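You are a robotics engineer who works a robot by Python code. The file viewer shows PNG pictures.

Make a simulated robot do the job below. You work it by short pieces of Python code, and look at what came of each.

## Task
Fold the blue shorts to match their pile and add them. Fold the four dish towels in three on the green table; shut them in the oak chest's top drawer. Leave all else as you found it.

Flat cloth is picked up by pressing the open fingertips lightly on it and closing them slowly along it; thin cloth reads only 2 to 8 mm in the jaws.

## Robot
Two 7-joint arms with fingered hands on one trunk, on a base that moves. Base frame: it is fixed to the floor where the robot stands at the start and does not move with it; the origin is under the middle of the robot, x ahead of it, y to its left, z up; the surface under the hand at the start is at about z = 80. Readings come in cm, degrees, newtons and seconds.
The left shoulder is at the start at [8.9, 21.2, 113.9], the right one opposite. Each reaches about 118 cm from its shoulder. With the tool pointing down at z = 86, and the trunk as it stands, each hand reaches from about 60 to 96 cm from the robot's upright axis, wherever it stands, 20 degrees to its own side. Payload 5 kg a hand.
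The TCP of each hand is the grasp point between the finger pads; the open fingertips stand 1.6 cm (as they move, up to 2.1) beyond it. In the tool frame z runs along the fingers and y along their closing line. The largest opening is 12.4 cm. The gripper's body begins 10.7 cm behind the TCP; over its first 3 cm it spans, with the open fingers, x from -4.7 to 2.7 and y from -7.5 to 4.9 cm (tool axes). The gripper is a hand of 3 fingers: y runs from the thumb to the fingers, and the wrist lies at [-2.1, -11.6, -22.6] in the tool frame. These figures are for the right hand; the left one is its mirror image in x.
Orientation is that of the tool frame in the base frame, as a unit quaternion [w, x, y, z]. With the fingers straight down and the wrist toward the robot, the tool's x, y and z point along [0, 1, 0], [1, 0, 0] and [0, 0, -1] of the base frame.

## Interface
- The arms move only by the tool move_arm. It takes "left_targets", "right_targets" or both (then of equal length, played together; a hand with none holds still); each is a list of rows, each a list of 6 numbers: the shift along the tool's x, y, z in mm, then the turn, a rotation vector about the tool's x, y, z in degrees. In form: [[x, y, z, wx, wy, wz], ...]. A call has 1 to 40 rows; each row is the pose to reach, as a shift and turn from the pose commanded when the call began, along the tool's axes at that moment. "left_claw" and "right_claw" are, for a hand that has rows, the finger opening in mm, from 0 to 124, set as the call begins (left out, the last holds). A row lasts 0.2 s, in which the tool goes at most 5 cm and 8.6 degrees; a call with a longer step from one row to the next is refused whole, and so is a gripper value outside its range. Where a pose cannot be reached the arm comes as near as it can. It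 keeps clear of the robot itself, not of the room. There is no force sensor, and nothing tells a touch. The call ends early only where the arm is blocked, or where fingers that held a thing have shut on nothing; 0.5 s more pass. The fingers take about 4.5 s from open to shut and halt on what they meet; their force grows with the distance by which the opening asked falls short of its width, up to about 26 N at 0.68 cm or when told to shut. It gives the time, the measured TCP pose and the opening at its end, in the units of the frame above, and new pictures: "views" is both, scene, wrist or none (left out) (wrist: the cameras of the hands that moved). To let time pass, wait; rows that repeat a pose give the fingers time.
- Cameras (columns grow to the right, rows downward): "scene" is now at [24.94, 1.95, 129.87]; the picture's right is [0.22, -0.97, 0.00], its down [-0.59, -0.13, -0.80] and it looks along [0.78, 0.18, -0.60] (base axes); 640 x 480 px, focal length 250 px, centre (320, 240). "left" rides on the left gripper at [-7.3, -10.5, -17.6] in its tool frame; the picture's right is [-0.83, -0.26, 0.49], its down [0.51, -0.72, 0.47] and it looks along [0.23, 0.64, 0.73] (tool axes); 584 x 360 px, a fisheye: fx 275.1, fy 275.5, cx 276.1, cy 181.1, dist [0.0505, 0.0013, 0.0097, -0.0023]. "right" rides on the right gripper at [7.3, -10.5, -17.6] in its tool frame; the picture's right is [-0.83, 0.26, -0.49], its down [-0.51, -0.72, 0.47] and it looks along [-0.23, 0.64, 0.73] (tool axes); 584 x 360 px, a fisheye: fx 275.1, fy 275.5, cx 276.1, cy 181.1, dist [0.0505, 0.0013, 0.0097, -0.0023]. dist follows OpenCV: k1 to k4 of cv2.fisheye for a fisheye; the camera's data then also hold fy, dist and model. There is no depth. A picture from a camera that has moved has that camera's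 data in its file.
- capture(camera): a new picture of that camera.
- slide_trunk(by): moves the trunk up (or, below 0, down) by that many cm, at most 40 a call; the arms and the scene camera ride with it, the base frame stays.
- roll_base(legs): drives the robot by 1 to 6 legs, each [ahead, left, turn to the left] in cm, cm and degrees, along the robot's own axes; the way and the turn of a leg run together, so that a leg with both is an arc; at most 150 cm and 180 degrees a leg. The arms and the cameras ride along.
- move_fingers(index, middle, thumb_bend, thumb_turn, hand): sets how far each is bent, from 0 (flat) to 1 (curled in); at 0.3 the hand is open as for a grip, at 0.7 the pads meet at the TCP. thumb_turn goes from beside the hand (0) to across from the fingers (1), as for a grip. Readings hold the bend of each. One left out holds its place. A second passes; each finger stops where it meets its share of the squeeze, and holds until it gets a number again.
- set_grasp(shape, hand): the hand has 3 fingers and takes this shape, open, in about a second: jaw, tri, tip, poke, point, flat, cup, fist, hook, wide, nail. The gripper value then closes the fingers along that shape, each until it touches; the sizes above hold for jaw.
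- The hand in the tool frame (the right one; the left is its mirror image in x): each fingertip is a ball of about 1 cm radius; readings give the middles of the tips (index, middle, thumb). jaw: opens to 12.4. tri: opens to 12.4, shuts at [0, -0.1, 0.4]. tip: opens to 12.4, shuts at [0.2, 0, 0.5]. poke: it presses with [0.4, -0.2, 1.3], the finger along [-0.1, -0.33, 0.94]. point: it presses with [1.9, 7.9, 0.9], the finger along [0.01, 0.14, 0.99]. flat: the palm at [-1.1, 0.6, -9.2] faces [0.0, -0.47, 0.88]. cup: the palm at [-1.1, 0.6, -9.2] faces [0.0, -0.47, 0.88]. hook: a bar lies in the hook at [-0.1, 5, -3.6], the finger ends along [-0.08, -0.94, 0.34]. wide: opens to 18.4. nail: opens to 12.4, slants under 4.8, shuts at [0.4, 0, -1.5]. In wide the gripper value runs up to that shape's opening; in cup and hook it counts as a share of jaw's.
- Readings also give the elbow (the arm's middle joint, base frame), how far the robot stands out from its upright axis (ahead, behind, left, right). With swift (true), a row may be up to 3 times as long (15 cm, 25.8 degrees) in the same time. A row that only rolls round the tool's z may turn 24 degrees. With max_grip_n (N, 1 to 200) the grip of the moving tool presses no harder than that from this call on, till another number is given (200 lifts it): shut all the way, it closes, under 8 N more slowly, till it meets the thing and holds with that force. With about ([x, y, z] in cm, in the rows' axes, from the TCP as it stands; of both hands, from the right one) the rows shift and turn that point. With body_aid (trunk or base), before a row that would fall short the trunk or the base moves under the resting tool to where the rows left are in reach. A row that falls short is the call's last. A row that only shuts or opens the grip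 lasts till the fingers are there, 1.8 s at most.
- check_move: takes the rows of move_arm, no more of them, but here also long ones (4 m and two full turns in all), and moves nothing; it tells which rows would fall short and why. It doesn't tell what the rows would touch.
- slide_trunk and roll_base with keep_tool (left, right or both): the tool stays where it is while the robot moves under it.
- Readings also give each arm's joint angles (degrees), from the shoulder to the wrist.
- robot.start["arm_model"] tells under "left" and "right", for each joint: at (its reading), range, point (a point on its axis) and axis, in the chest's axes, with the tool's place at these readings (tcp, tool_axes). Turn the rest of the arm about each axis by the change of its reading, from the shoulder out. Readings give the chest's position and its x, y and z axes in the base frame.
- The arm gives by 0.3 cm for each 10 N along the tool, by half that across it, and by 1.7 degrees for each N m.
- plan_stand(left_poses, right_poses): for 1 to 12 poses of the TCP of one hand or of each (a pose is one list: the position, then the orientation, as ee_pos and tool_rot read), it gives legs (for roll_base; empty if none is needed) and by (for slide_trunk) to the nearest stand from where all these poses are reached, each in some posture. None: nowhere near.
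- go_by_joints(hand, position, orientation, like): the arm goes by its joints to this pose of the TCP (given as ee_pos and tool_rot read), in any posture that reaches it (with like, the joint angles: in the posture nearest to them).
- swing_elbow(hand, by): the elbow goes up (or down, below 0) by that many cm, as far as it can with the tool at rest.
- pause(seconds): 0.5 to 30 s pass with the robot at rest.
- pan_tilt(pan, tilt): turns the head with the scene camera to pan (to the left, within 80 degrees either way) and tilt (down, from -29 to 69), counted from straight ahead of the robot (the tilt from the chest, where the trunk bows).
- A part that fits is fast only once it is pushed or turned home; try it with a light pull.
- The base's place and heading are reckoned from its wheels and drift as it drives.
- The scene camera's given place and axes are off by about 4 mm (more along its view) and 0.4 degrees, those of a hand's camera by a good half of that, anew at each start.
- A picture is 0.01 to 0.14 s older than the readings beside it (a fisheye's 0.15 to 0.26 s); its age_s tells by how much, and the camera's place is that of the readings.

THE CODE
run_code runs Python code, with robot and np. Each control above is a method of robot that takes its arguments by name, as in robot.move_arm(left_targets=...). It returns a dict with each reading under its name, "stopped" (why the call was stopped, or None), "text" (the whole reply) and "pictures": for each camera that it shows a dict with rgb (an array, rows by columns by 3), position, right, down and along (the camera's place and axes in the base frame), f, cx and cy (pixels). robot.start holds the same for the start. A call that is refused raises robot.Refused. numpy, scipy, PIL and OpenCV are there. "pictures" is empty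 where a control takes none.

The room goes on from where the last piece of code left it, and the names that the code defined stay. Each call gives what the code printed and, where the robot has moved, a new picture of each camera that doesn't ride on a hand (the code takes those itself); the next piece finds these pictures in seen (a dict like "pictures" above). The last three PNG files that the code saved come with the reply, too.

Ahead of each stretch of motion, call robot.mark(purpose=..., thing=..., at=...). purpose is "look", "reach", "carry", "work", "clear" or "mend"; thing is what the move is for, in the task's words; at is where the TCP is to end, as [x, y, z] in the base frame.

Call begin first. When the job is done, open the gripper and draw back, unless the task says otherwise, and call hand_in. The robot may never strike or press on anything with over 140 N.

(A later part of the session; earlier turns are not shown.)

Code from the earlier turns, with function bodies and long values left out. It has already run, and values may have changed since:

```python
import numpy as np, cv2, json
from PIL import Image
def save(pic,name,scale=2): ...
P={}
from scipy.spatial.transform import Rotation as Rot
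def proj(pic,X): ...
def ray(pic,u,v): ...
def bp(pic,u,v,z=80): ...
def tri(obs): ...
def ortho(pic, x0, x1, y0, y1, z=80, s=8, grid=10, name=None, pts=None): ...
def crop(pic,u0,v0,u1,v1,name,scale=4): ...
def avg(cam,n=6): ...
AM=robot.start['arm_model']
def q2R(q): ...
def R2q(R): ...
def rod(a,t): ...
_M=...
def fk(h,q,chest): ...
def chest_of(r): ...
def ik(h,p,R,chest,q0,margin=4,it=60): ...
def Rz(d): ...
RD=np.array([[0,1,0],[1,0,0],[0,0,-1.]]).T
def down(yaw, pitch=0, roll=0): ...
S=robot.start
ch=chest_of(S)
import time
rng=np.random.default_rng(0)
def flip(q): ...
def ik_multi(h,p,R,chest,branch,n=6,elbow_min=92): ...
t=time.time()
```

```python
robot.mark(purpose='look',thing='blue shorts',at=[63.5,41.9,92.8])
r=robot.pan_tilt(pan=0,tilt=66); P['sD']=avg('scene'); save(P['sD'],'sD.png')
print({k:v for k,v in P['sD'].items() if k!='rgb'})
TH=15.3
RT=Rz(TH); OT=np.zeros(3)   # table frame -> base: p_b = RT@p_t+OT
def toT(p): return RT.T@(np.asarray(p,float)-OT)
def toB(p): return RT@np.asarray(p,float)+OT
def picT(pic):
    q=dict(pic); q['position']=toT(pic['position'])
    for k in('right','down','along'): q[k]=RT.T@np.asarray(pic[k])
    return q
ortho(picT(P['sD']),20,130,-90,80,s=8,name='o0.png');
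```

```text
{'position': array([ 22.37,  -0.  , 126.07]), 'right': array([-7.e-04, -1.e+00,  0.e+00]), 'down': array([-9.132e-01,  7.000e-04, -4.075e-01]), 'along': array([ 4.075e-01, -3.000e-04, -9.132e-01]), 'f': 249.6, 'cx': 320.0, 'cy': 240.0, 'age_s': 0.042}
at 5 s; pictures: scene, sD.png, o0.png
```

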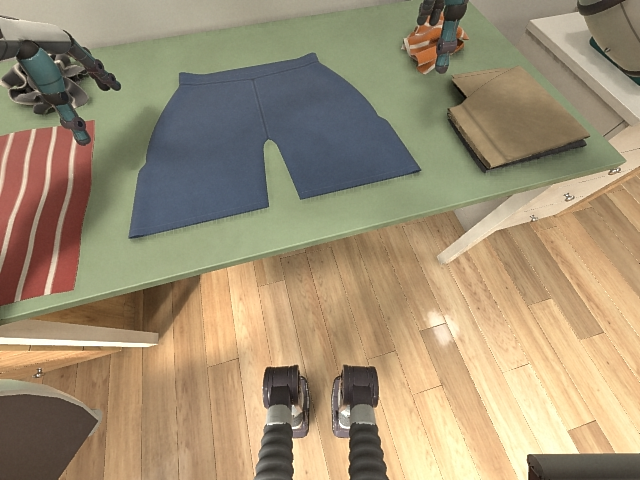

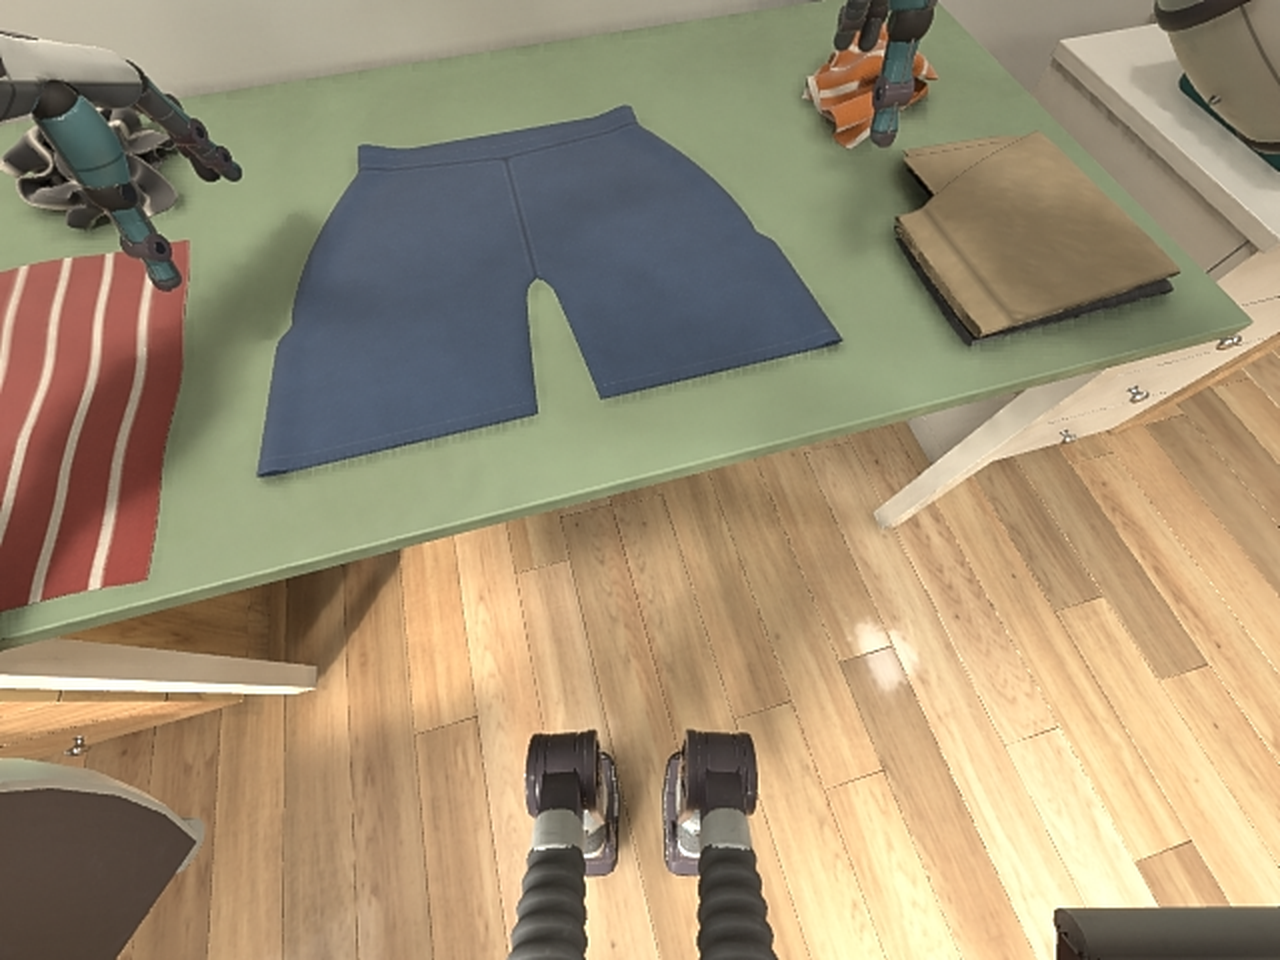

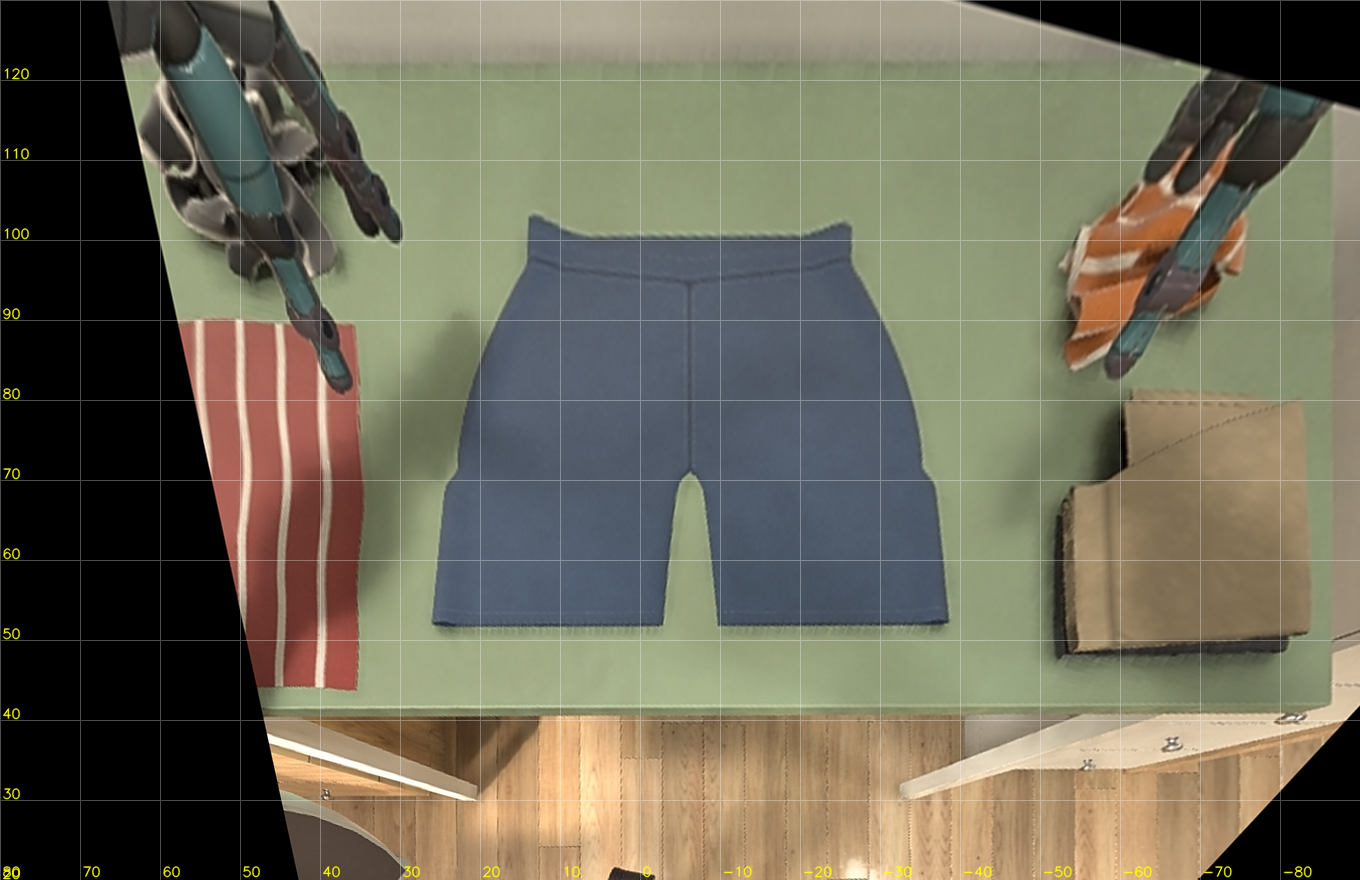

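```python
CH0=(np.array([7.24+0.19,0.01-0.23,115.05]),np.array(S['chest axes']).T)  # chest in the robot's own frame
def chestT(a0,l0,th,ch0=None):
    ch0=ch0 or CH0
    return (Rz(th)@ch0[0]+np.array([a0,l0,0]),Rz(th)@ch0[1])
QL0=np.array(S['left_joint angles']); QR0=flip(S['right_joint angles'])
def margin(h,q):
    m=_M[h]; return float(np.min(np.minimum(q-m['rng'][:,0],m['rng'][:,1]-q)))
def ik_best(h,p,R,chest,n=5,q0=None):
    q0=(QL0 if h=='left' else QR0) if q0 is None else q0
    best=None
    for k in range(n):
        qq=q0+(rng.normal(size=7)*[30,20,30,15,30,10,30] if k else 0)
        q,e,pts=ik(h,np.array(p,float),R,chest,qq,it=40,margin=2)
        if e<0.1 and np.sign(q[5])==np.sign(q0[5]):
            if best is None or margin(h,q)>margin(h,best[0]): best=(q,e,pts)
    return best
def show(h,p,R,chest,n=5):
    b=ik_best(h,p,R,chest,n)
    if b is None: return h+' %s: none'%(p,)
    return h+' %s: q %s m %.0f elbow %s'%(p,np.round(b[0]).astype(int).tolist(),margin(h,b[0]),np.round(b[2][3]).astype(int).tolist())
for base in [(10,-6,0),(12,-6,0),(12,-12,0),(8,-25,20),(10,-20,15),(10,10,-20)]:
    c=chestT(*base); print('base',base)
    for yl in(-60,-80):
        for p in [(96,-25,81),(96,-6,99),(96,12,83)]: print('  ',yl,show('left',p,down(yl),c))
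    for yr in(60,90):
        for p in [(54,-37,81),(54,-6,110),(54,25,83)]: print('  ',yr,show('right',p,down(yr),c))
```

```text
base (10, -6, 0)
   -60 left (96, -25, 81): q [97, 7, -58, 71, 60, -68, -9] m 30 elbow [63, 18, 94]
   -60 left (96, -6, 99): q [105, 23, -49, 82, 74, -83, -12] m 32 elbow [62, 31, 102]
   -60 left (96, 12, 83): q [96, 41, -56, 83, 84, -69, -28] m 46 elbow [54, 44, 98]
   -80 left (96, -25, 81): q [98, 4, -54, 62, 71, -74, -36] m 27 elbow [63, 15, 95]
   -80 left (96, -6, 99): q [103, 17, -40, 74, 78, -93, -35] m 22 elbow [63, 27, 100]
   -80 left (96, 12, 83): q [91, 32, -40, 74, 84, -86, -52] m 29 elbow [56, 38, 94]
   60 right (54, -37, 81): q [85, 97, -71, 140, 92, -39, -24] m 4 elbow [18, -75, 117]
   60 right (54, -6, 110): q [111, 35, -43, 141, 89, -96, 41] m 3 elbow [60, -52, 108]
   60 right (54, 25, 83): q [89, 2, -76, 120, 38, -89, 42] m 24 elbow [59, -26, 88]
   90 right (54, -37, 81): q [107, 91, -90, 132, 112, -56, -60] m 12 elbow [22, -75, 113]
   90 right (54, -6, 110): q [129, 46, -66, 134, 111, -70, 2] m 10 elbow [54, -60, 119]
   90 right (54, 25, 83): q [112, 7, -91, 115, 66, -58, 21] m 29 elbow [66, -30, 104]
base (12, -6, 0)
   -60 left (96, -25, 81): q [104, 12, -73, 75, 70, -60, -2] m 35 elbow [66, 22, 99]
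   -60 left (96, -6, 99): q [98, 19, -38, 86, 66, -91, -12] m 24 elbow [64, 29, 97]
   -60 left (96, 12, 83): q [81, 31, -28, 87, 67, -85, -31] m 30 elbow [54, 38, 88]
   -80 left (96, -25, 81): q [98, 7, -58, 67, 74, -72, -32] m 30 elbow [65, 17, 95]
   -80 left (96, -6, 99): q [101, 18, -40, 78, 78, -93, -33] m 22 elbow [65, 28, 99]
   -80 left (96, 12, 83): q [88, 33, -38, 78, 82, -87, -50] m 28 elbow [57, 39, 92]
   60 right (54, -37, 81): q [45, 106, -39, 142, 96, -26, -26] m 2 elbow [22, -74, 125]
   60 right (54, -6, 110): none
   60 right (54, 25, 83): q [112, 3, -94, 122, 46, -74, 63] m 22 elbow [68, -27, 105]
   90 right (54, -37, 81): q [66, 94, -50, 135, 113, -53, -62] m 9 elbow [23, -75, 115]
   90 right (54, -6, 110): q [109, 35, -42, 137, 104, -89, 11] m 7 elbow [61, -53, 106]
   90 right (54, 25, 83): q [93, 4, -76, 117, 57, -76, 13] m 27 elbow [63, -28, 90]
base (12, -12, 0)
   -60 left (96, -25, 81): q [97, 16, -61, 80, 64, -68, -7] m 39 elbow [64, 19, 94]
   -60 left (96, -6, 99): q [96, 23, -34, 88, 67, -93, -16] m 22 elbow [62, 26, 96]
   -60 left (96, 12, 83): q [81, 36, -28, 85, 72, -84, -35] m 31 elbow [53, 35, 89]
   -80 left (96, -25, 81): q [94, 11, -52, 72, 72, -77, -35] m 34 elbow [64, 15, 93]
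   -80 left (96, -6, 99): q [100, 22, -37, 79, 80, -95, -36] m 20 elbow [64, 25, 99]
   -80 left (96, 12, 83): q [86, 34, -31, 76, 81, -92, -55] m 23 elbow [55, 34, 92]
   60 right (54, -37, 81): none
   60 right (54, -6, 110): q [111, 22, -45, 140, 83, -102, 48] m 4 elbow [66, -49, 106]
   60 right (54, 25, 83): q [99, -4, -85, 114, 41, -83, 52] m 19 elbow [65, -27, 95]
   90 right (54, -37, 81): q [106, 87, -89, 138, 104, -52, -49] m 6 elbow [27, -81, 112]
   90 right (54, -6, 110): q [132, 38, -70, 134, 107, -67, 11] m 10 elbow [60, -60, 121]
   90 right (54, 25, 83): q [96, -2, -79, 109, 57, -74, 14] m 21 elbow [64, -28, 92]
base (8, -25, 20)
   -60 left (96, -25, 81): q [97, -7, -52, 57, 63, -73, -32] m 16 elbow [53, 5, 95]
   -60 left (96, -6, 99): q [108, 5, -43, 60, 73, -88, -36] m 27 elbow [53, 15, 103]
   -60 left (96, 12, 83): q [100, 12, -41, 48, 75, -84, -58] m 31 elbow [48, 21, 98]
   -80 left (96, -25, 81): q [102, -10, -54, 44, 77, -78, -57] m 13 elbow [55, 2, 99]
   -80 left (96, -6, 99): q [114, 2, -50, 46, 87, -93, -59] m 22 elbow [54, 13, 108]
   -80 left (96, 12, 83): q [108, 6, -44, 29, 81, -92, -84] m 23 elbow [52, 16, 104]
   60 right (54, -37, 81): none
   60 right (54, -6, 110): q [117, 32, -52, 137, 78, -100, 57] m 7 elbow [71, -50, 111]
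   60 right (54, 25, 83): q [118, 5, -95, 104, 50, -69, 68] m 28 elbow [69, -26, 109]
   90 right (54, -37, 81): none
   90 right (54, -6, 110): q [132, 44, -71, 131, 98, -69, 22] m 13 elbow [68, -58, 121]
   90 right (54, 25, 83): q [109, 8, -85, 100, 62, -61, 24] m 31 elbow [69, -29, 102]
base (10, -20, 15)
   -60 left (96, -25, 81): q [95, -1, -55, 66, 62, -72, -23] m 22 elbow [56, 10, 93]
   -60 left (96, -6, 99): q [106, 12, -46, 71, 75, -86, -27] m 29 elbow [56, 21, 102]
   -60 left (96, 12, 83): q [105, 28, -65, 64, 94, -70, -47] m 45 elbow [49, 32, 101]
   -80 left (96, -25, 81): q [96, -7, -48, 55, 69, -81, -49] m 16 elbow [57, 6, 95]
   -80 left (96, -6, 99): q [111, 10, -53, 61, 90, -89, -49] m 26 elbow [57, 20, 106]
   -80 left (96, 12, 83): q [104, 21, -56, 52, 94, -86, -70] m 29 elbow [52, 27, 101]
   60 right (54, -37, 81): none
   60 right (54, -6, 110): q [123, 36, -57, 140, 83, -92, 57] m 4 elbow [70, -53, 115]
   60 right (54, 25, 83): q [106, 4, -85, 110, 43, -80, 59] m 27 elbow [68, -26, 99]
   90 right (54, -37, 81): none
   90 right (54, -6, 110): q [116, 37, -52, 135, 96, -84, 23] m 9 elbow [70, -54, 111]
   90 right (54, 25, 83): q [110, 7, -88, 106, 62, -60, 26] m 30 elbow [70, -29, 103]
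base (10, 10, -20)
   -60 left (96, -25, 81): q [89, 11, -40, 73, 44, -75, -4] m 34 elbow [66, 19, 89]
   -60 left (96, -6, 99): q [96, 31, -35, 90, 62, -89, -2] m 26 elbow [70, 35, 97]
   -60 left (96, 12, 83): q [77, 50, -32, 96, 71, -73, -13] m 42 elbow [61, 51, 92]
   -80 left (96, -25, 81): q [94, 12, -43, 65, 61, -74, -27] m 35 elbow [68, 19, 93]
   -80 left (96, -6, 99): q [99, 30, -36, 83, 74, -90, -23] m 25 elbow [71, 34, 99]
   -80 left (96, 12, 83): q [78, 45, -29, 89, 80, -82, -37] m 33 elbow [62, 48, 91]
   60 right (54, -37, 81): q [71, 73, -43, 119, 101, -65, -46] m 25 elbow [7, -60, 102]
   60 right (54, -6, 110): q [134, 48, -73, 133, 107, -66, 10] m 11 elbow [32, -56, 121]
   60 right (54, 25, 83): q [86, 3, -76, 126, 45, -87, 27] m 18 elbow [48, -26, 85]
   90 right (54, -37, 81): q [88, 68, -60, 111, 112, -79, -74] m 33 elbow [13, -60, 103]
   90 right (54, -6, 110): q [114, 37, -52, 125, 115, -85, -18] m 19 elbow [40, -52, 110]
   90 right (54, 25, 83): q [98, 5, -81, 119, 71, -70, -1] m 25 elbow [52, -29, 94]
at 5 s; pictures: none, as the robot has not moved
```

```python
for dz in (0,8,16,23):
    c=(CH0[0]+[0,0,dz],CH0[1])
    for yaw in(0,25):
      for z in (81,95):
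        s=''
        for x in range(36,116,4):
            b=ik_best('right',(x,-14,z),down(yaw),c,n=3)
            s+=' %3s'%('.' if b is None else '%d'%margin('right',b[0]))
        print('dz %2d yaw %2d z %d'%(dz,yaw,z),s)
print(' '*17,''.join(' %3d'%x for x in range(36,116,4)))
def poseB(p,R): return [float(v) for v in toB(p)]+R2q(RT@R)
print(robot.plan_stand(left_poses=[poseB(p,down(-70)) for p in [(96,-25,81),(96,-6,97),(96,12,83)]],right_poses=[poseB(p,down(75)) for p in [(54,-37,81),(54,-6,102),(54,25,83)]])['text'])
```

```text
dz  0 yaw  0 z 81    .   .   .   .   .   2   7  13  18  24  30  36  43  37  46  50  50  44  38  15
dz  0 yaw  0 z 95    .   .   .   .   .   .   6  11  17  19  19  35  35  32  33  32  46  47  39  21
dz  0 yaw 25 z 81    .   .   .   .   .   4   9  15  21  27  33  39  46  48  59  56  48  45  32   .
dz  0 yaw 25 z 95    .   .   .   .   .   2   8  13  19  25  31  38  35  37  43  40  46  47  35   .
dz  8 yaw  0 z 81    .   .   .   .   .   6  11  16  22  27  33  38  46  43  46  48  50  43  35   .
dz  8 yaw  0 z 95    .   .   .   .   .   .   6  11  17  23  25  35  30  36  35  41  42  47  38  21
dz  8 yaw 25 z 81    .   .   .   .   3   8  13  18  24  30  36  42  49  56  56  54  50  43  24   .
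dz  8 yaw 25 z 95    .   .   .   .   .   2   8  14  19  25  32  38  42  43  52  48  52  44  35   .
dz 16 yaw  0 z 81    .   .   .   3   8  12  17  22  27  32  38  44  47  50  52  51  46  40  23   .
dz 16 yaw  0 z 95    .   .   .   .   .   3   8  13  19  25  31  37  40  48  41  52  46  43  38   6
dz 16 yaw 25 z 81    .   .   .   5   9  14  19  24  29  35  41  47  54  60  55  53  45  36   .   .
dz 16 yaw 25 z 95    .   .   .   .   .   5  10  16  21  27  33  40  47  49  51  54  50  43  31   .
dz 23 yaw  0 z 81    2   4   7  11  14  18  23  28  33  38  44  50  57  56  50  47  42  32   .   .
dz 23 yaw  0 z 95    .   .   .   .   2   7  12  17  22  28  34  40  47  48  47  49  46  44  34   .
dz 23 yaw 25 z 81    2   5   8  12  16  20  25  30  35  40  46  53  60  56  52  47  42  20   .   .
dz 23 yaw 25 z 95    .   .   .   .   4   9  14  19  25  30  36  43  50  55  56  52  48  41  22   .
                    36  40  44  48  52  56  60  64  68  72  76  80  84  88  92  96 100 104 108 112
legs: [[15.0, 0.0, 0.0]]
by: 0.0
at 5 s; pictures: scene
```

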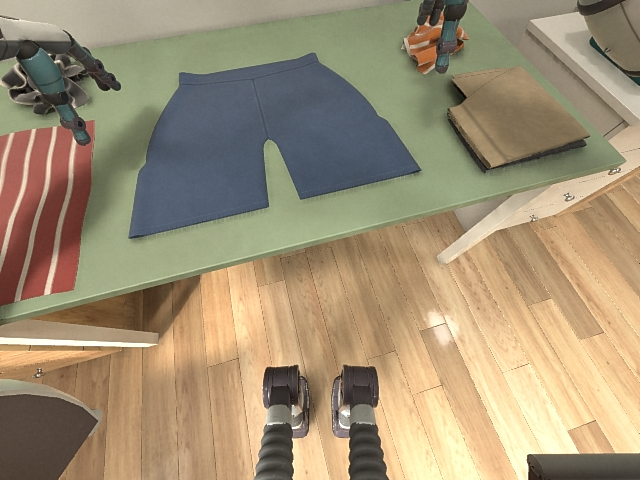

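```python
ST={}
def upd(r):
    for k,v in r.items():
        if k not in('pictures','text'): ST[k]=v
    return r
def baseT():
    x,y,hd=ST['robot x, y, heading']; p=toT([x,y,0]); return p[0],p[1],hd-TH
def tcpT(h): return toT(ST[h+'_ee_pos']),RT.T@q2R(ST[h+'_tool_rot'])
def chT(): 
    c=chest_of(ST); return toT(c[0]),RT.T@c[1]
def ypr(R):
    M=R@RD.T  # = Rz(yaw)@RD@Rx(-p)@Ry(r)@RD.T
    y=R[:,1]; yaw=np.degrees(np.arctan2(y[1],y[0])); pitch=np.degrees(np.arcsin(np.clip(y[2],-1,1)))
    Rr=(down(yaw,pitch)).T@R; roll=np.degrees(np.arctan2(Rr[0,2],Rr[0,0]))
    return np.round([yaw,pitch,roll],1).tolist()
def status():
    print('t',ST['time'],'base',np.round(baseT(),1).tolist(),'chest',np.round(chT()[0],1).tolist(),'bow %.1f'%np.degrees(np.arcsin(-ST['chest axes'][0][2])),'travel',ST['trunk travel left (down, up)'],'stopped',ST['stopped'])
    for h in('left','right'):
        p,R=tcpT(h); print('  %5s'%h,np.round(p,2).tolist(),ypr(R),'w',ST[h+'_grip_width'],'q',np.round(ST[h+'_joint angles']).astype(int).tolist(),'elbow',np.round(toT(ST[h+'_elbow'])).astype(int).tolist())
robot.mark(purpose='reach',thing='blue shorts',at=[float(v) for v in toB([54,-37,81])])
upd(robot.slide_trunk(by=10)); status()
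r=upd(robot.roll_base(legs=[[8.4,0,15.3]])); status(); print(r['text'])
P['s1']=picT(avg('scene'))
ortho(P['s1'],30,130,-90,80,z=81,s=8,name='o0.png');
```

```text
t 7.2 base [-0.1, 0.3, -15.3] chest [5.3, -1.4, 124.6] bow 27.4 travel [-43.1, 13.3] stopped None
   left [72.35, 23.62, 102.62] [-15.6, -0.4, 0.1] w 12.36 q [48, 62, -2, 123, 57, -89, 29] elbow [34, 56, 104]
  right [64.94, -39.15, 109.48] [-15.1, -0.2, 0.0] w 12.38 q [99, 51, -56, 116, -124, 92, -126] elbow [22, -65, 115]
t 9.1 base [8.4, -1.2, -0.2] chest [13.6, -1.0, 124.6] bow 27.3 travel [-43.2, 13.2] stopped None
   left [71.79, 40.65, 102.77] [-0.5, -0.3, -0.0] w 12.36 q [48, 62, -2, 123, 57, -89, 29] elbow [27, 62, 104]
  right [80.95, -21.86, 109.73] [-0.0, 0.0, 0.0] w 12.38 q [99, 51, -56, 116, -124, 92, -126] elbow [46, -58, 116]
time: 9.1
left_ee_pos: [58.52, 58.15, 102.77]
left_tool_rot: [-0.001, 0.61, 0.792, -0.002]
left_grip_width: 12.36
left_shape: jaw
left_bend: [0.3, 0.3, 0.3, 0.97]
left_fingertips: [[-0.89, 7.16, 0.38], [1.56, 7.1, 0.53], [0.01, -7.18, 0.15]]
left_joint angles: [47.8, 61.7, -2.1, 122.9, 56.8, -89.1, 29.2]
left_elbow: [9.61, 67.0, 103.63]
right_ee_pos: [83.85, 0.28, 109.73]
right_tool_rot: [0.0, 0.607, 0.795, 0.0]
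right_grip_width: 12.38
right_shape: jaw
right_bend: [0.3, 0.3, 0.3, 0.97]
right_fingertips: [[0.92, 7.14, 0.41], [-1.58, 7.21, 0.5], [0.03, -7.2, 0.24]]
right_joint angles: [98.9, 51.4, -55.8, 116.2, -123.6, 92.0, -126.2]
right_elbow: [60.01, -43.59, 115.5]
trunk travel left (down, up): [-43.2, 13.2]
robot x, y, heading: [8.44, 1.02, 15.1]
stands out: [83.0, 26.0, 73.0, 66.0]
chest position: [13.35, 2.58, 124.63]
chest axes: [[0.8576, 0.2316, -0.4593], [-0.2607, 0.9654, 0.0], [0.4434, 0.1198, 0.8883]]
head pan, tilt: [0.0, 66.0]
at 9 s; pictures: scene, o0.png
```

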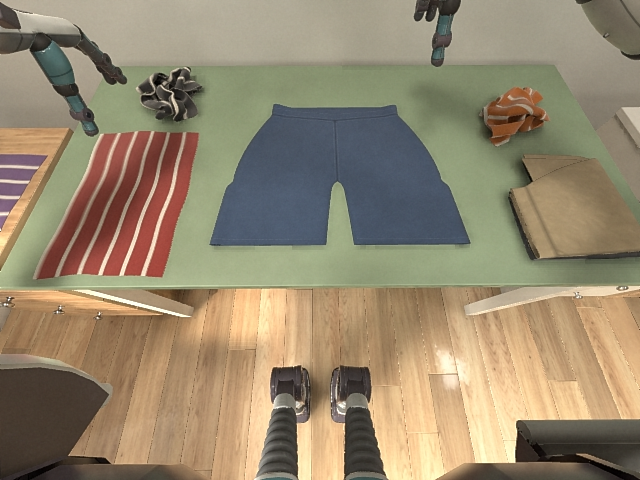

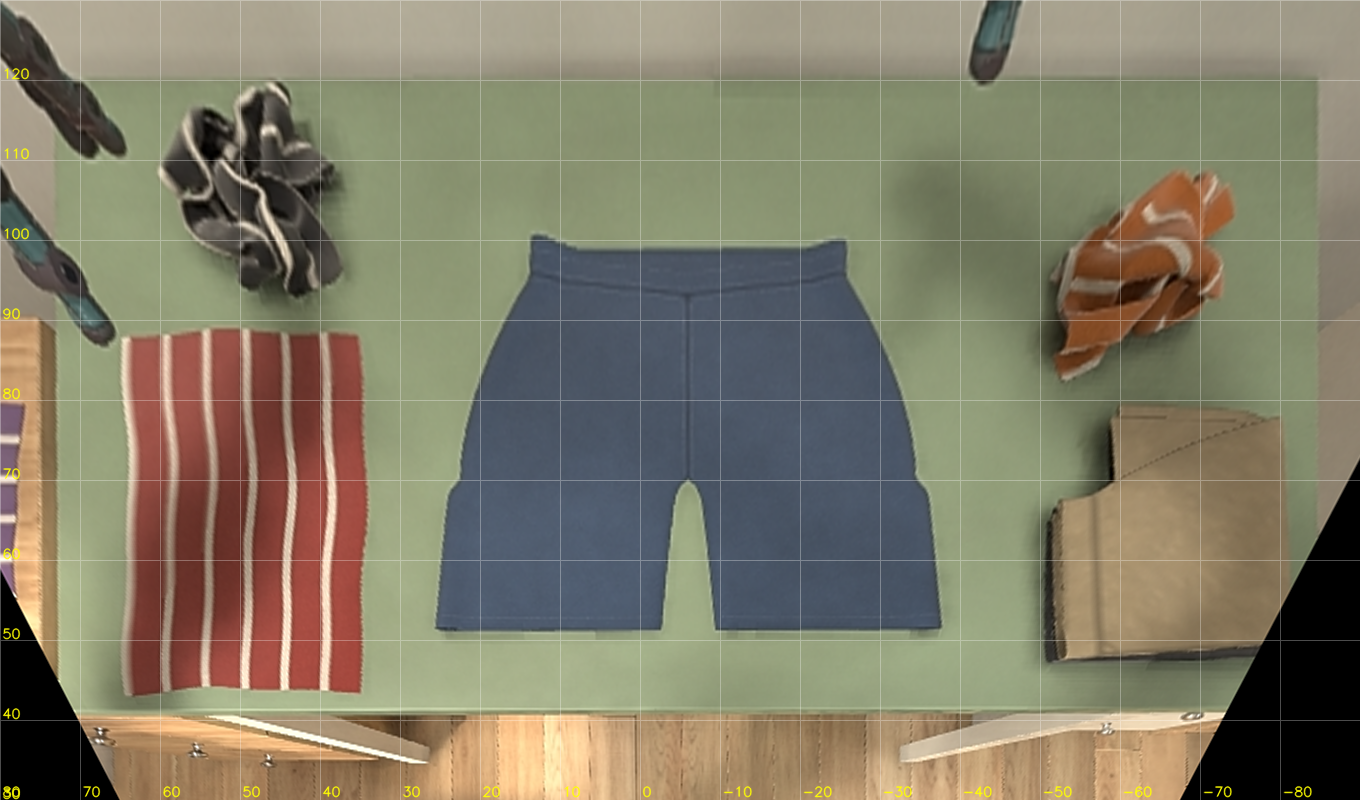

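```python
from scipy.interpolate import PchipInterpolator
from scipy.spatial.transform import Slerp
CMD={}
def sync(*hs):
    for h in (hs or ('left','right')): CMD[h]=tcpT(h)
sync()
def mark(purpose,thing,p): robot.mark(purpose=purpose,thing=thing,at=[round(float(v),1) for v in toB(p)])
def plan(left=None,right=None,step=3.5,rstep=7.0,ease=True,n=None,hold=0,start=None):
    W={h:w for h,w in(('left',left),('right',right)) if w is not None}
    start=start or CMD
    K=max(len(w) for w in W.values()); F={}
    for h,w in W.items():
        ps=[start[h][0]]; Rs=[start[h][1]]
        for x in w:
            if isinstance(x,tuple) and len(x)==2: ps.append(np.array(x[0],float)); Rs.append(x[1] if x[1] is not None else Rs[-1])
            else: ps.append(np.array(x,float)); Rs.append(Rs[-1])
        F[h]=(np.array(ps),Rs)
    # knots: shared if the same number of waypoints
    def seglen(ps,Rs): return np.array([max(np.linalg.norm(ps[i+1]-ps[i])/step,np.degrees(Rot.from_matrix(Rs[i].T@Rs[i+1]).magnitude())/rstep,0.05) for i in range(len(Rs)-1)])
    L={h:seglen(*F[h]) for h in F}
    if len(set(len(l) for l in L.values()))==1:
        m=np.max(list(L.values()),0); L={h:m for h in L}
    u=np.linspace(0,1,801); D={}
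    for h in F:
        k=np.r_[0,np.cumsum(L[h])]; k/=k[-1]
        D[h]=(PchipInterpolator(k,F[h][0]) if len(k)>2 else (lambda t,a=F[h][0]: a[0]+np.asarray(t)[:,None]*(a[1]-a[0])),Slerp(k,Rot.from_matrix(np.array(F[h][1]))))
    ds=np.zeros(800)
    for h in D:
        pp=D[h][0](u); rr=D[h][1](u)
        ds=np.maximum(ds,np.maximum(np.linalg.norm(np.diff(pp,axis=0),axis=1)/step,np.degrees((rr[:-1].inv()*rr[1:]).magnitude())/rstep))
    s=np.r_[0,np.cumsum(ds+1e-9)]; tot=s[-1]
    if n is None: n=max(1,int(np.ceil(tot))+(2 if ease and tot>1.5 else 0))
    v=np.ones(n)
    if ease and n>=4: v[0]=v[-1]=0.35; v[1]=v[-2]=0.75
    if ease and n==3: v[0]=v[-1]=0.6
    uu=np.clip(np.interp(np.cumsum(v)/v.sum()*tot,s,u),0,1); uu=np.r_[uu,np.ones(hold)]
    return {h:list(zip(D[h][0](uu),D[h][1](uu).as_matrix())) for h in D}
def rows_of(h,poses):
    p0,R0=CMD[h]
    return [[float(v) for v in np.r_[R0.T@(p-p0)*10,np.degrees(Rot.from_matrix(R0.T@R).as_rotvec())]] for p,R in poses]
def check(pl):
    n=len(next(iter(pl.values()))); idx=np.unique(np.round(np.linspace(0,n-1,min(n,40))).astype(int))
    r=robot.check_move(**{h+'_targets':rows_of(h,[pl[h][i] for i in idx]) for h in pl}); return r['text']
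def run(pl,lc=None,rc=None,views='none',**kw):
    n=len(next(iter(pl.values()))); r=None
    nch=int(np.ceil(n/40)); bounds=np.round(np.linspace(0,n,nch+1)).astype(int)
    for i0,i1 in zip(bounds[:-1],bounds[1:]):
        a={h+'_targets':rows_of(h,pl[h][i0:i1]) for h in pl}
        if i0==0:
            if lc is not None and 'left' in pl: a['left_claw']=lc
            if rc is not None and 'right' in pl: a['right_claw']=rc
        r=upd(robot.move_arm(views=views if i1==n else 'none',**a,**kw))
        if r['stopped']:
            print('STOPPED:',r['stopped']); sync(*pl.keys()); return r
        for h in pl: CMD[h]=pl[h][i1-1]
    for h in pl:
        e=tcpT(h)[0]-CMD[h][0]
        if np.linalg.norm(e)>0.25: print('  dev',h,np.round(e,2))
    return r
def move(left=None,right=None,lc=None,rc=None,views='none',step=3.5,rstep=7.0,ease=True,n=None,hold=0,**kw):
    return run(plan(left,right,step,rstep,ease,n,hold),lc,rc,views,**kw)
def cam(name,n=4): return picT(avg(name,n))
c=chT()
for yl in(-55,-70,-85):
    for p in [(96,-24,82),(96,-6,97),(96,12,84)]: print('  ',yl,show('left',p,down(yl),c))
for yr in(60,75,90):
    for p in [(54,-36,92),(54,-36,82),(54,-20,99),(54,-6,103),(54,25,84)]: print('  ',yr,show('right',p,down(yr),c))
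```

```text
-55 left (96, -24, 82): q [88, -1, -58, 55, 55, -60, -11] m 22 elbow [58, 16, 102]
   -55 left (96, -6, 97): q [92, 17, -52, 75, 64, -74, -11] m 40 elbow [59, 32, 106]
   -55 left (96, 12, 84): q [82, 30, -48, 74, 71, -67, -27] m 48 elbow [52, 42, 101]
   -70 left (96, -24, 82): q [95, -1, -69, 47, 78, -57, -32] m 22 elbow [60, 16, 107]
   -70 left (96, -6, 97): q [94, 16, -51, 69, 74, -77, -30] m 38 elbow [59, 30, 107]
   -70 left (96, 12, 84): q [89, 31, -58, 67, 87, -67, -46] m 48 elbow [54, 42, 105]
   -85 left (96, -24, 82): q [92, -9, -46, 35, 68, -70, -57] m 14 elbow [59, 10, 106]
   -85 left (96, -6, 97): q [92, 9, -40, 61, 72, -88, -49] m 27 elbow [60, 25, 106]
   -85 left (96, 12, 84): q [92, 28, -60, 59, 94, -75, -64] m 40 elbow [56, 40, 106]
   60 right (54, -36, 92): q [107, 96, -94, 133, 100, -46, -33] m 11 elbow [13, -70, 124]
   60 right (54, -36, 82): q [57, 92, -59, 128, 95, -33, -35] m 16 elbow [17, -70, 124]
   60 right (54, -20, 99): none
   60 right (54, -6, 103): none
   60 right (54, 25, 84): q [98, 13, -96, 119, 40, -66, 53] m 25 elbow [60, -29, 107]
   75 right (54, -36, 92): q [109, 93, -95, 129, 111, -53, -51] m 15 elbow [16, -70, 123]
   75 right (54, -36, 82): q [108, 89, -108, 124, 107, -42, -57] m 20 elbow [19, -70, 122]
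   75 right (54, -20, 99): q [128, 78, -105, 139, 99, -50, -19] m 5 elbow [28, -68, 125]
   75 right (54, -6, 103): q [125, 58, -95, 140, 88, -51, 9] m 4 elbow [43, -61, 127]
   75 right (54, 25, 84): q [93, 14, -90, 117, 49, -62, 29] m 27 elbow [58, -31, 104]
   90 right (54, -36, 92): q [64, 90, -49, 125, 116, -61, -66] m 19 elbow [19, -70, 123]
   90 right (54, -36, 82): q [108, 86, -107, 121, 114, -51, -72] m 23 elbow [22, -70, 122]
   90 right (54, -20, 99): q [83, 73, -55, 135, 104, -67, -34] m 9 elbow [30, -67, 116]
   90 right (54, -6, 103): q [90, 51, -57, 136, 93, -73, -11] m 8 elbow [45, -58, 111]
   90 right (54, 25, 84): q [86, 14, -81, 113, 59, -65, 4] m 31 elbow [56, -30, 99]
at 9 s; pictures: none, as the robot has not moved
```

```python
def gbj(h,p,R,like=None):
    a=dict(hand=h,position=[float(v) for v in toB(p)],orientation=R2q(RT@R))
    if like is not None: a['like']=[float(v) for v in like]
    r=upd(robot.go_by_joints(**a)); sync(h); return r
mark('reach','blue shorts',(54,-35.5,81))
gbj('right',(54,-35.5,92),down(88),like=[75,88,-60,125,114,-58,-62]); status()
pl=plan(left=[((88,5,97),down(-40)),((95.5,-23.7,87),down(-66))],right=[((54,-35.5,89.5),down(88)),((54,-35.5,87),down(88))],step=4.5)
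print(len(pl['left']),check(pl))
```

```text
t 16.1 base [8.4, -1.2, -0.2] chest [13.6, -1.0, 124.7] bow 27.3 travel [-43.2, 13.2] stopped None
   left [71.8, 40.63, 102.79] [-0.5, -0.3, -0.0] w 12.36 q [48, 62, -2, 123, 57, -89, 29] elbow [27, 62, 104]
  right [54.03, -35.55, 92.03] [87.9, -0.2, -0.3] w 12.38 q [66, 90, -51, 126, 115, -59, -64] elbow [19, -70, 123]
18 every row is in reach
left fingertips at the last pose, as now bent (base frame): [[102.1, -3.7, 86.5], [104.1, -2.2, 86.4], [93.8, 7.9, 86.7]]
right fingertips at the last pose, as now bent (base frame): [[58.9, -13.2, 86.6], [61.3, -12.6, 86.5], [63.0, -27.0, 86.8]]
at 16 s; pictures: scene
```

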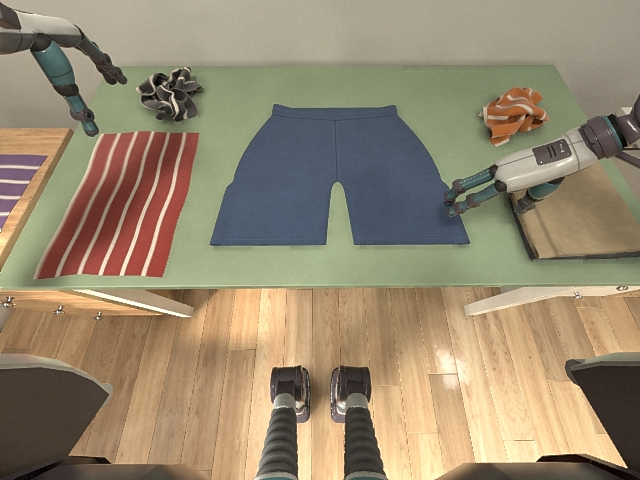

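```python
mark('reach','blue shorts',(95.5,-23.7,82))
pl=plan(left=[((88,5,97),down(-40)),((95.5,-23.7,85.5),down(-66))],right=[((54,-35.5,89),down(88)),((54,-35.5,85.5),down(88))],step=4.5)
r=run(pl,lc=60,rc=60); status()
print(ST['left_fingertips'],ST['right_fingertips'],ST['left_bend'])
P['l1']=cam('left'); P['r1']=cam('right'); P['s2']=cam('scene')
save(P['l1'],'l.png'); save(P['r1'],'r.png'); save(P['s2'],'s.png')
```

```text
t 20.2 base [8.4, -1.2, -0.2] chest [13.6, -1.0, 124.7] bow 27.3 travel [-43.2, 13.2] stopped None
   left [95.43, -23.72, 85.45] [-66.1, 0.0, 0.1] w 5.86 q [89, -2, -52, 54, 59, -66, -26] elbow [58, 15, 103]
  right [54.01, -35.5, 85.48] [87.9, 0.1, 0.2] w 5.84 q [61, 87, -54, 123, 112, -55, -67] elbow [20, -70, 120]
[[-0.83, 3.9, 0.52], [1.53, 3.85, 0.53], [0.0, -4.17, 0.32]] [[0.75, 3.84, 0.51], [-1.47, 4.06, 0.54], [0.01, -4.01, 0.32]] [0.51, 0.51, 0.52, 1.0]
at 20 s; pictures: scene, l.png, r.png, s.png
```

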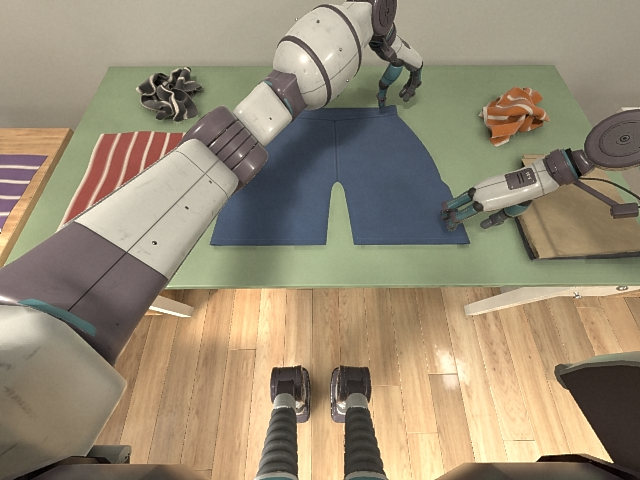

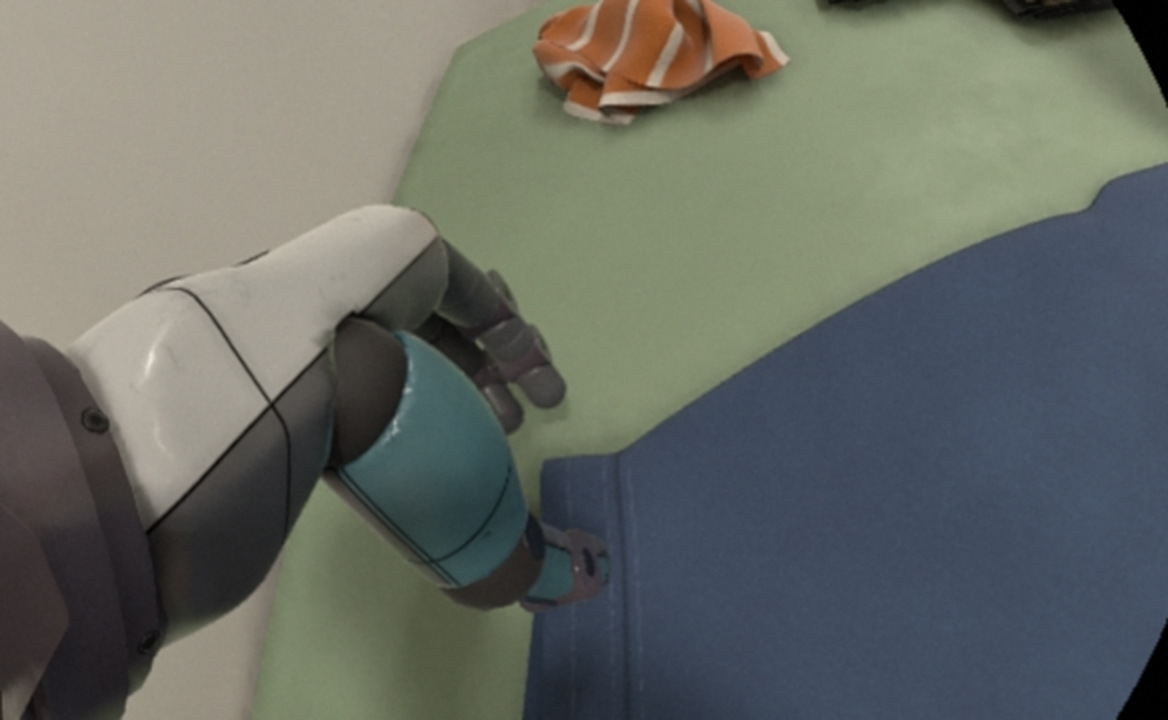

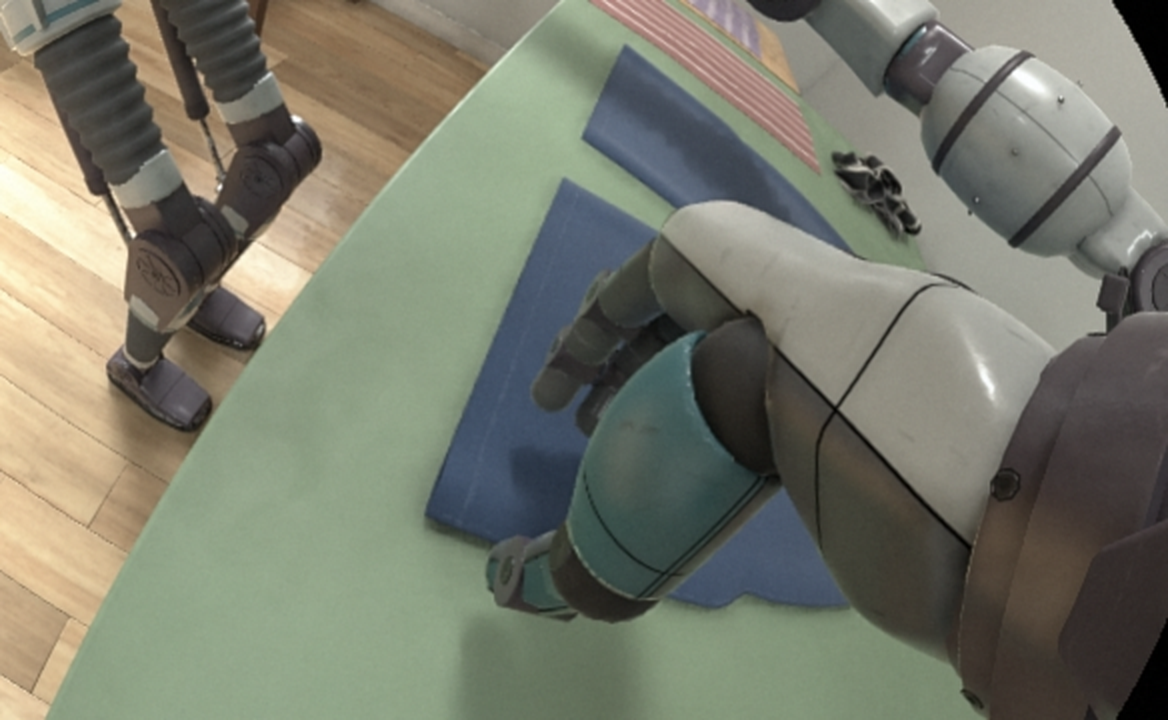

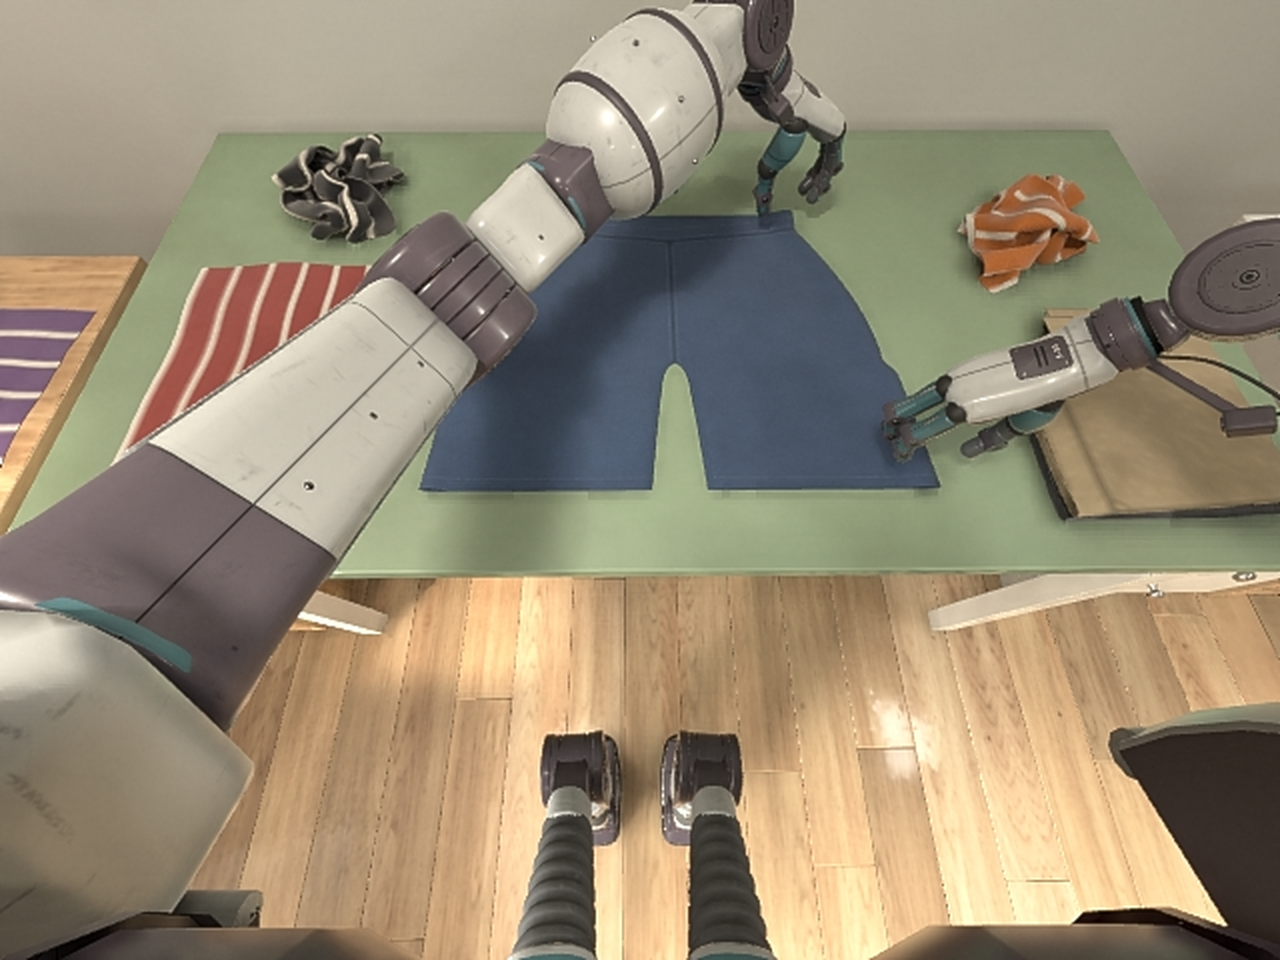

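```python
print('hem R corner',tri([(P['s1'],470.3,243.5),(P['r1'],425/2,517/2)]), bp(P['r1'],425/2,517/2,80.7))
print('hem R inner',tri([(P['s1'],354.3,244.3),(P['r1'],563/2,178/2)]))
print('hem L inner',tri([(P['s1'],326.3,244.5),(P['r1'],582/2,135/2)]))
print('waist R corner',tri([(P['s1'],395.5,105.3),(P['l1'],543/2,461/2)]),bp(P['l1'],543/2,461/2,81.5))
print('table far right corner',tri([(P['s1'],555,65),(P['l1'],458/2,47/2)]))
a=ortho(P['r1'],40,70,-50,-20,z=80.7,s=20,grid=5,pts=[tcpT('right')[0]])
b=ortho(P['l1'],80,110,-40,-10,z=81,s=20,grid=5,pts=[tcpT('left')[0]])
Image.fromarray(np.hstack([b,a])).save('o0.png')
```

```text
hem R corner (array([ 51.03866856, -37.56049966,  81.10210515]), [[0.5, 1.6], [4.6, 0.7]]) [ 50.72762931 -37.5341557   80.7       ]
hem R inner (array([51.02413004, -9.55379909, 80.70550662]), [[0.3, 1.9], [3.0, 0.5]])
hem L inner (array([50.86995992, -2.73514382, 81.14226954]), [[0.2, 1.7], [2.3, 0.4]])
waist R corner (array([ 97.10613947, -24.97151764,  83.22987444]), [[1.0, -0.3], [0.2, 3.4]]) [ 98.27136682 -26.01411073  81.5       ]
table far right corner (array([119.29800476, -84.12986517,  81.18451404]), [[-0.6, 1.2], [-1.2, -0.6]])
at 20 s; pictures: o0.png
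```

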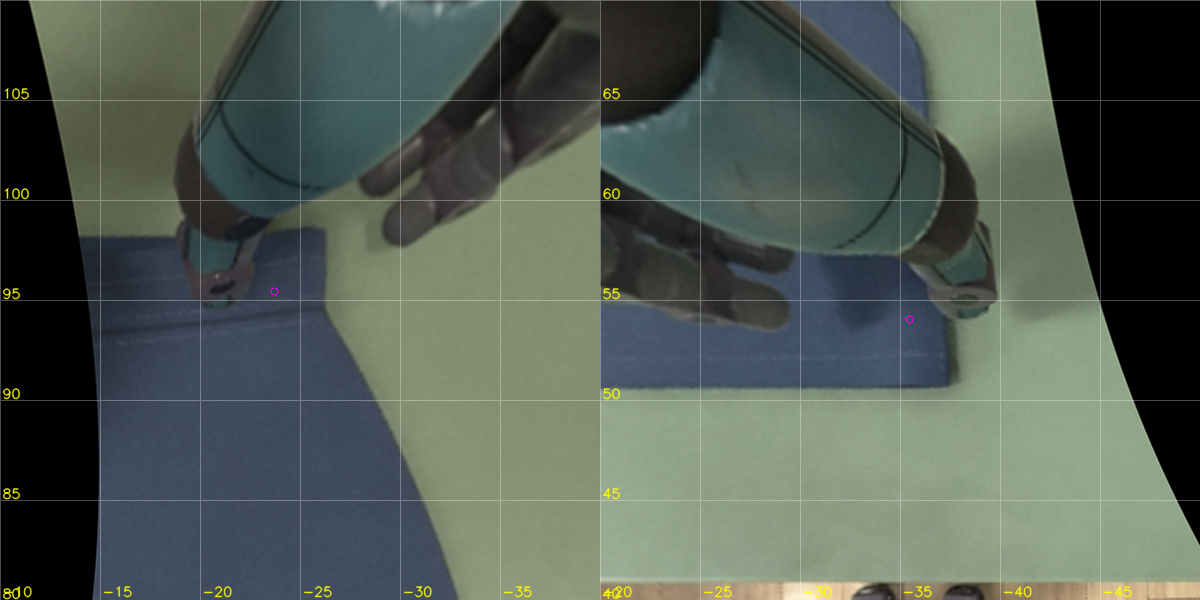

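```python
mark('reach','blue shorts',(95.3,-23.9,81.5))
def dz(h): return tcpT(h)[0][2]-CMD[h][0][2]
move(left=[(95.3,-23.9,82.8)],right=[(53.8,-35.7,82.8)],step=1.5)
print(82.8,round(dz('left'),2),round(dz('right'),2))
def touch(hs,stepz=0.3,thr=0.1,zmin=80.6,verbose=True):
    act=list(hs)
    while act:
        a={h:[CMD[h][0]-[0,0,stepz]] for h in act}
        move(**a,ease=False)
        if verbose: print({h:(round(CMD[h][0][2],2),round(dz(h),2),ST[h+'_grip_width'],[t[2] for t in ST[h+'_fingertips']]) for h in act})
        act=[h for h in act if dz(h)<thr and CMD[h][0][2]-stepz>=zmin]
touch(['left','right'],stepz=0.35); status()
```

```text
82.8 -0.07 -0.06
{'left': (np.float64(82.45), np.float64(-0.09), 5.86, [0.52, 0.53, 0.32]), 'right': (np.float64(82.45), np.float64(-0.03), 5.84, [0.51, 0.54, 0.32])}
{'left': (np.float64(82.1), np.float64(-0.05), 5.86, [0.52, 0.53, 0.32]), 'right': (np.float64(82.1), np.float64(-0.02), 5.85, [0.51, 0.51, 0.32])}
  dev right [-0.05  0.16  0.22]
{'left': (np.float64(81.75), np.float64(0.03), 5.87, [0.52, 0.53, 0.25]), 'right': (np.float64(81.75), np.float64(0.22), 5.85, [0.51, 0.51, 0.32])}
  dev left [-0.1  -0.03  0.38]
{'left': (np.float64(81.4), np.float64(0.38), 5.94, [0.52, 0.53, 0.37])}
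t 23.8 base [8.4, -1.2, -0.2] chest [13.4, -1.0, 124.8] bow 27.2 travel [-43.2, 13.1] stopped None
   left [95.2, -23.93, 81.78] [-66.0, -0.2, 0.1] w 5.94 q [88, -2, -56, 51, 62, -62, -27] elbow [58, 15, 103]
  right [53.71, -35.59, 81.98] [87.9, 0.6, 0.0] w 5.95 q [58, 86, -56, 121, 110, -52, -69] elbow [20, -70, 119]
at 24 s; pictures: scene
```

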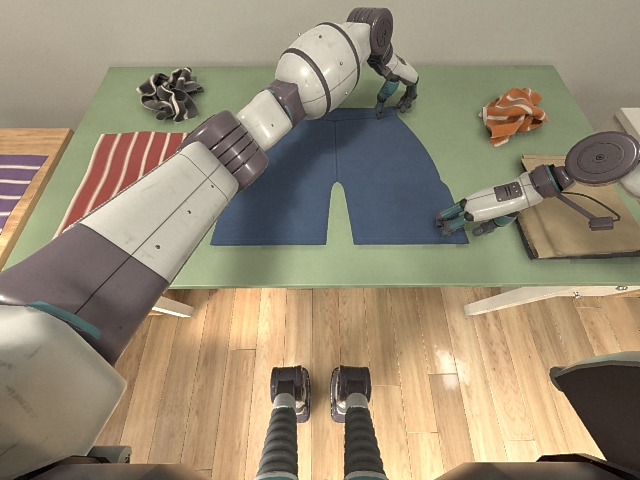

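```python
mark('work','blue shorts',(53.8,-35.7,81.5))
move(left=[CMD['left'][0]+[0,0,0.05]],right=[((53.8,-35.7,81.5),down(88,3))],ease=False)
status()
move(left=[CMD['left'][0]],right=[CMD['right'][0]],lc=0,rc=0,n=13)
status(); print(ST['left_fingertips'],ST['right_fingertips'])
def looks(tag=None):
    L,R_,S_=cam('left'),cam('right'),cam('scene')
    if tag: P[tag+'L'],P[tag+'R'],P[tag+'S']=L,R_,S_
    save(L,'l.png'); save(R_,'r.png'); save(S_,'s.png'); return L,R_,S_
looks();
```

```text
dev left [-0.15  0.02  0.32]
  dev right [-0.08  0.02  0.5 ]
t 24.5 base [8.4, -1.2, -0.2] chest [13.4, -1.0, 124.8] bow 27.2 travel [-43.2, 13.1] stopped None
   left [95.15, -23.88, 81.77] [-66.0, -0.2, 0.1] w 5.93 q [88, -2, -56, 51, 62, -62, -27] elbow [58, 15, 103]
  right [53.72, -35.68, 82.0] [87.9, 2.6, 0.2] w 6.04 q [58, 86, -56, 120, 114, -52, -72] elbow [20, -70, 120]
  dev left [-0.16  0.07  0.27]
  dev right [-0.09 -0.06  0.56]
t 30.2 base [8.4, -1.2, -0.2] chest [13.4, -1.0, 124.8] bow 27.2 travel [-43.2, 13.1] stopped None
   left [95.14, -23.83, 81.72] [-65.9, -0.1, 0.1] w 0.07 q [88, -2, -56, 52, 62, -62, -27] elbow [58, 15, 102]
  right [53.71, -35.76, 82.06] [87.9, 2.7, 0.2] w 0.0 q [58, 86, -56, 120, 114, -52, -73] elbow [20, -70, 120]
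[[-0.79, -0.05, 0.42], [1.53, -0.21, 0.35], [-0.08, -2.25, 0.29]] [[0.85, 0.2, 0.41], [-1.45, -0.12, 0.25], [-0.08, -1.32, 0.51]]
at 30 s; pictures: scene, l.png, r.png, s.png
```

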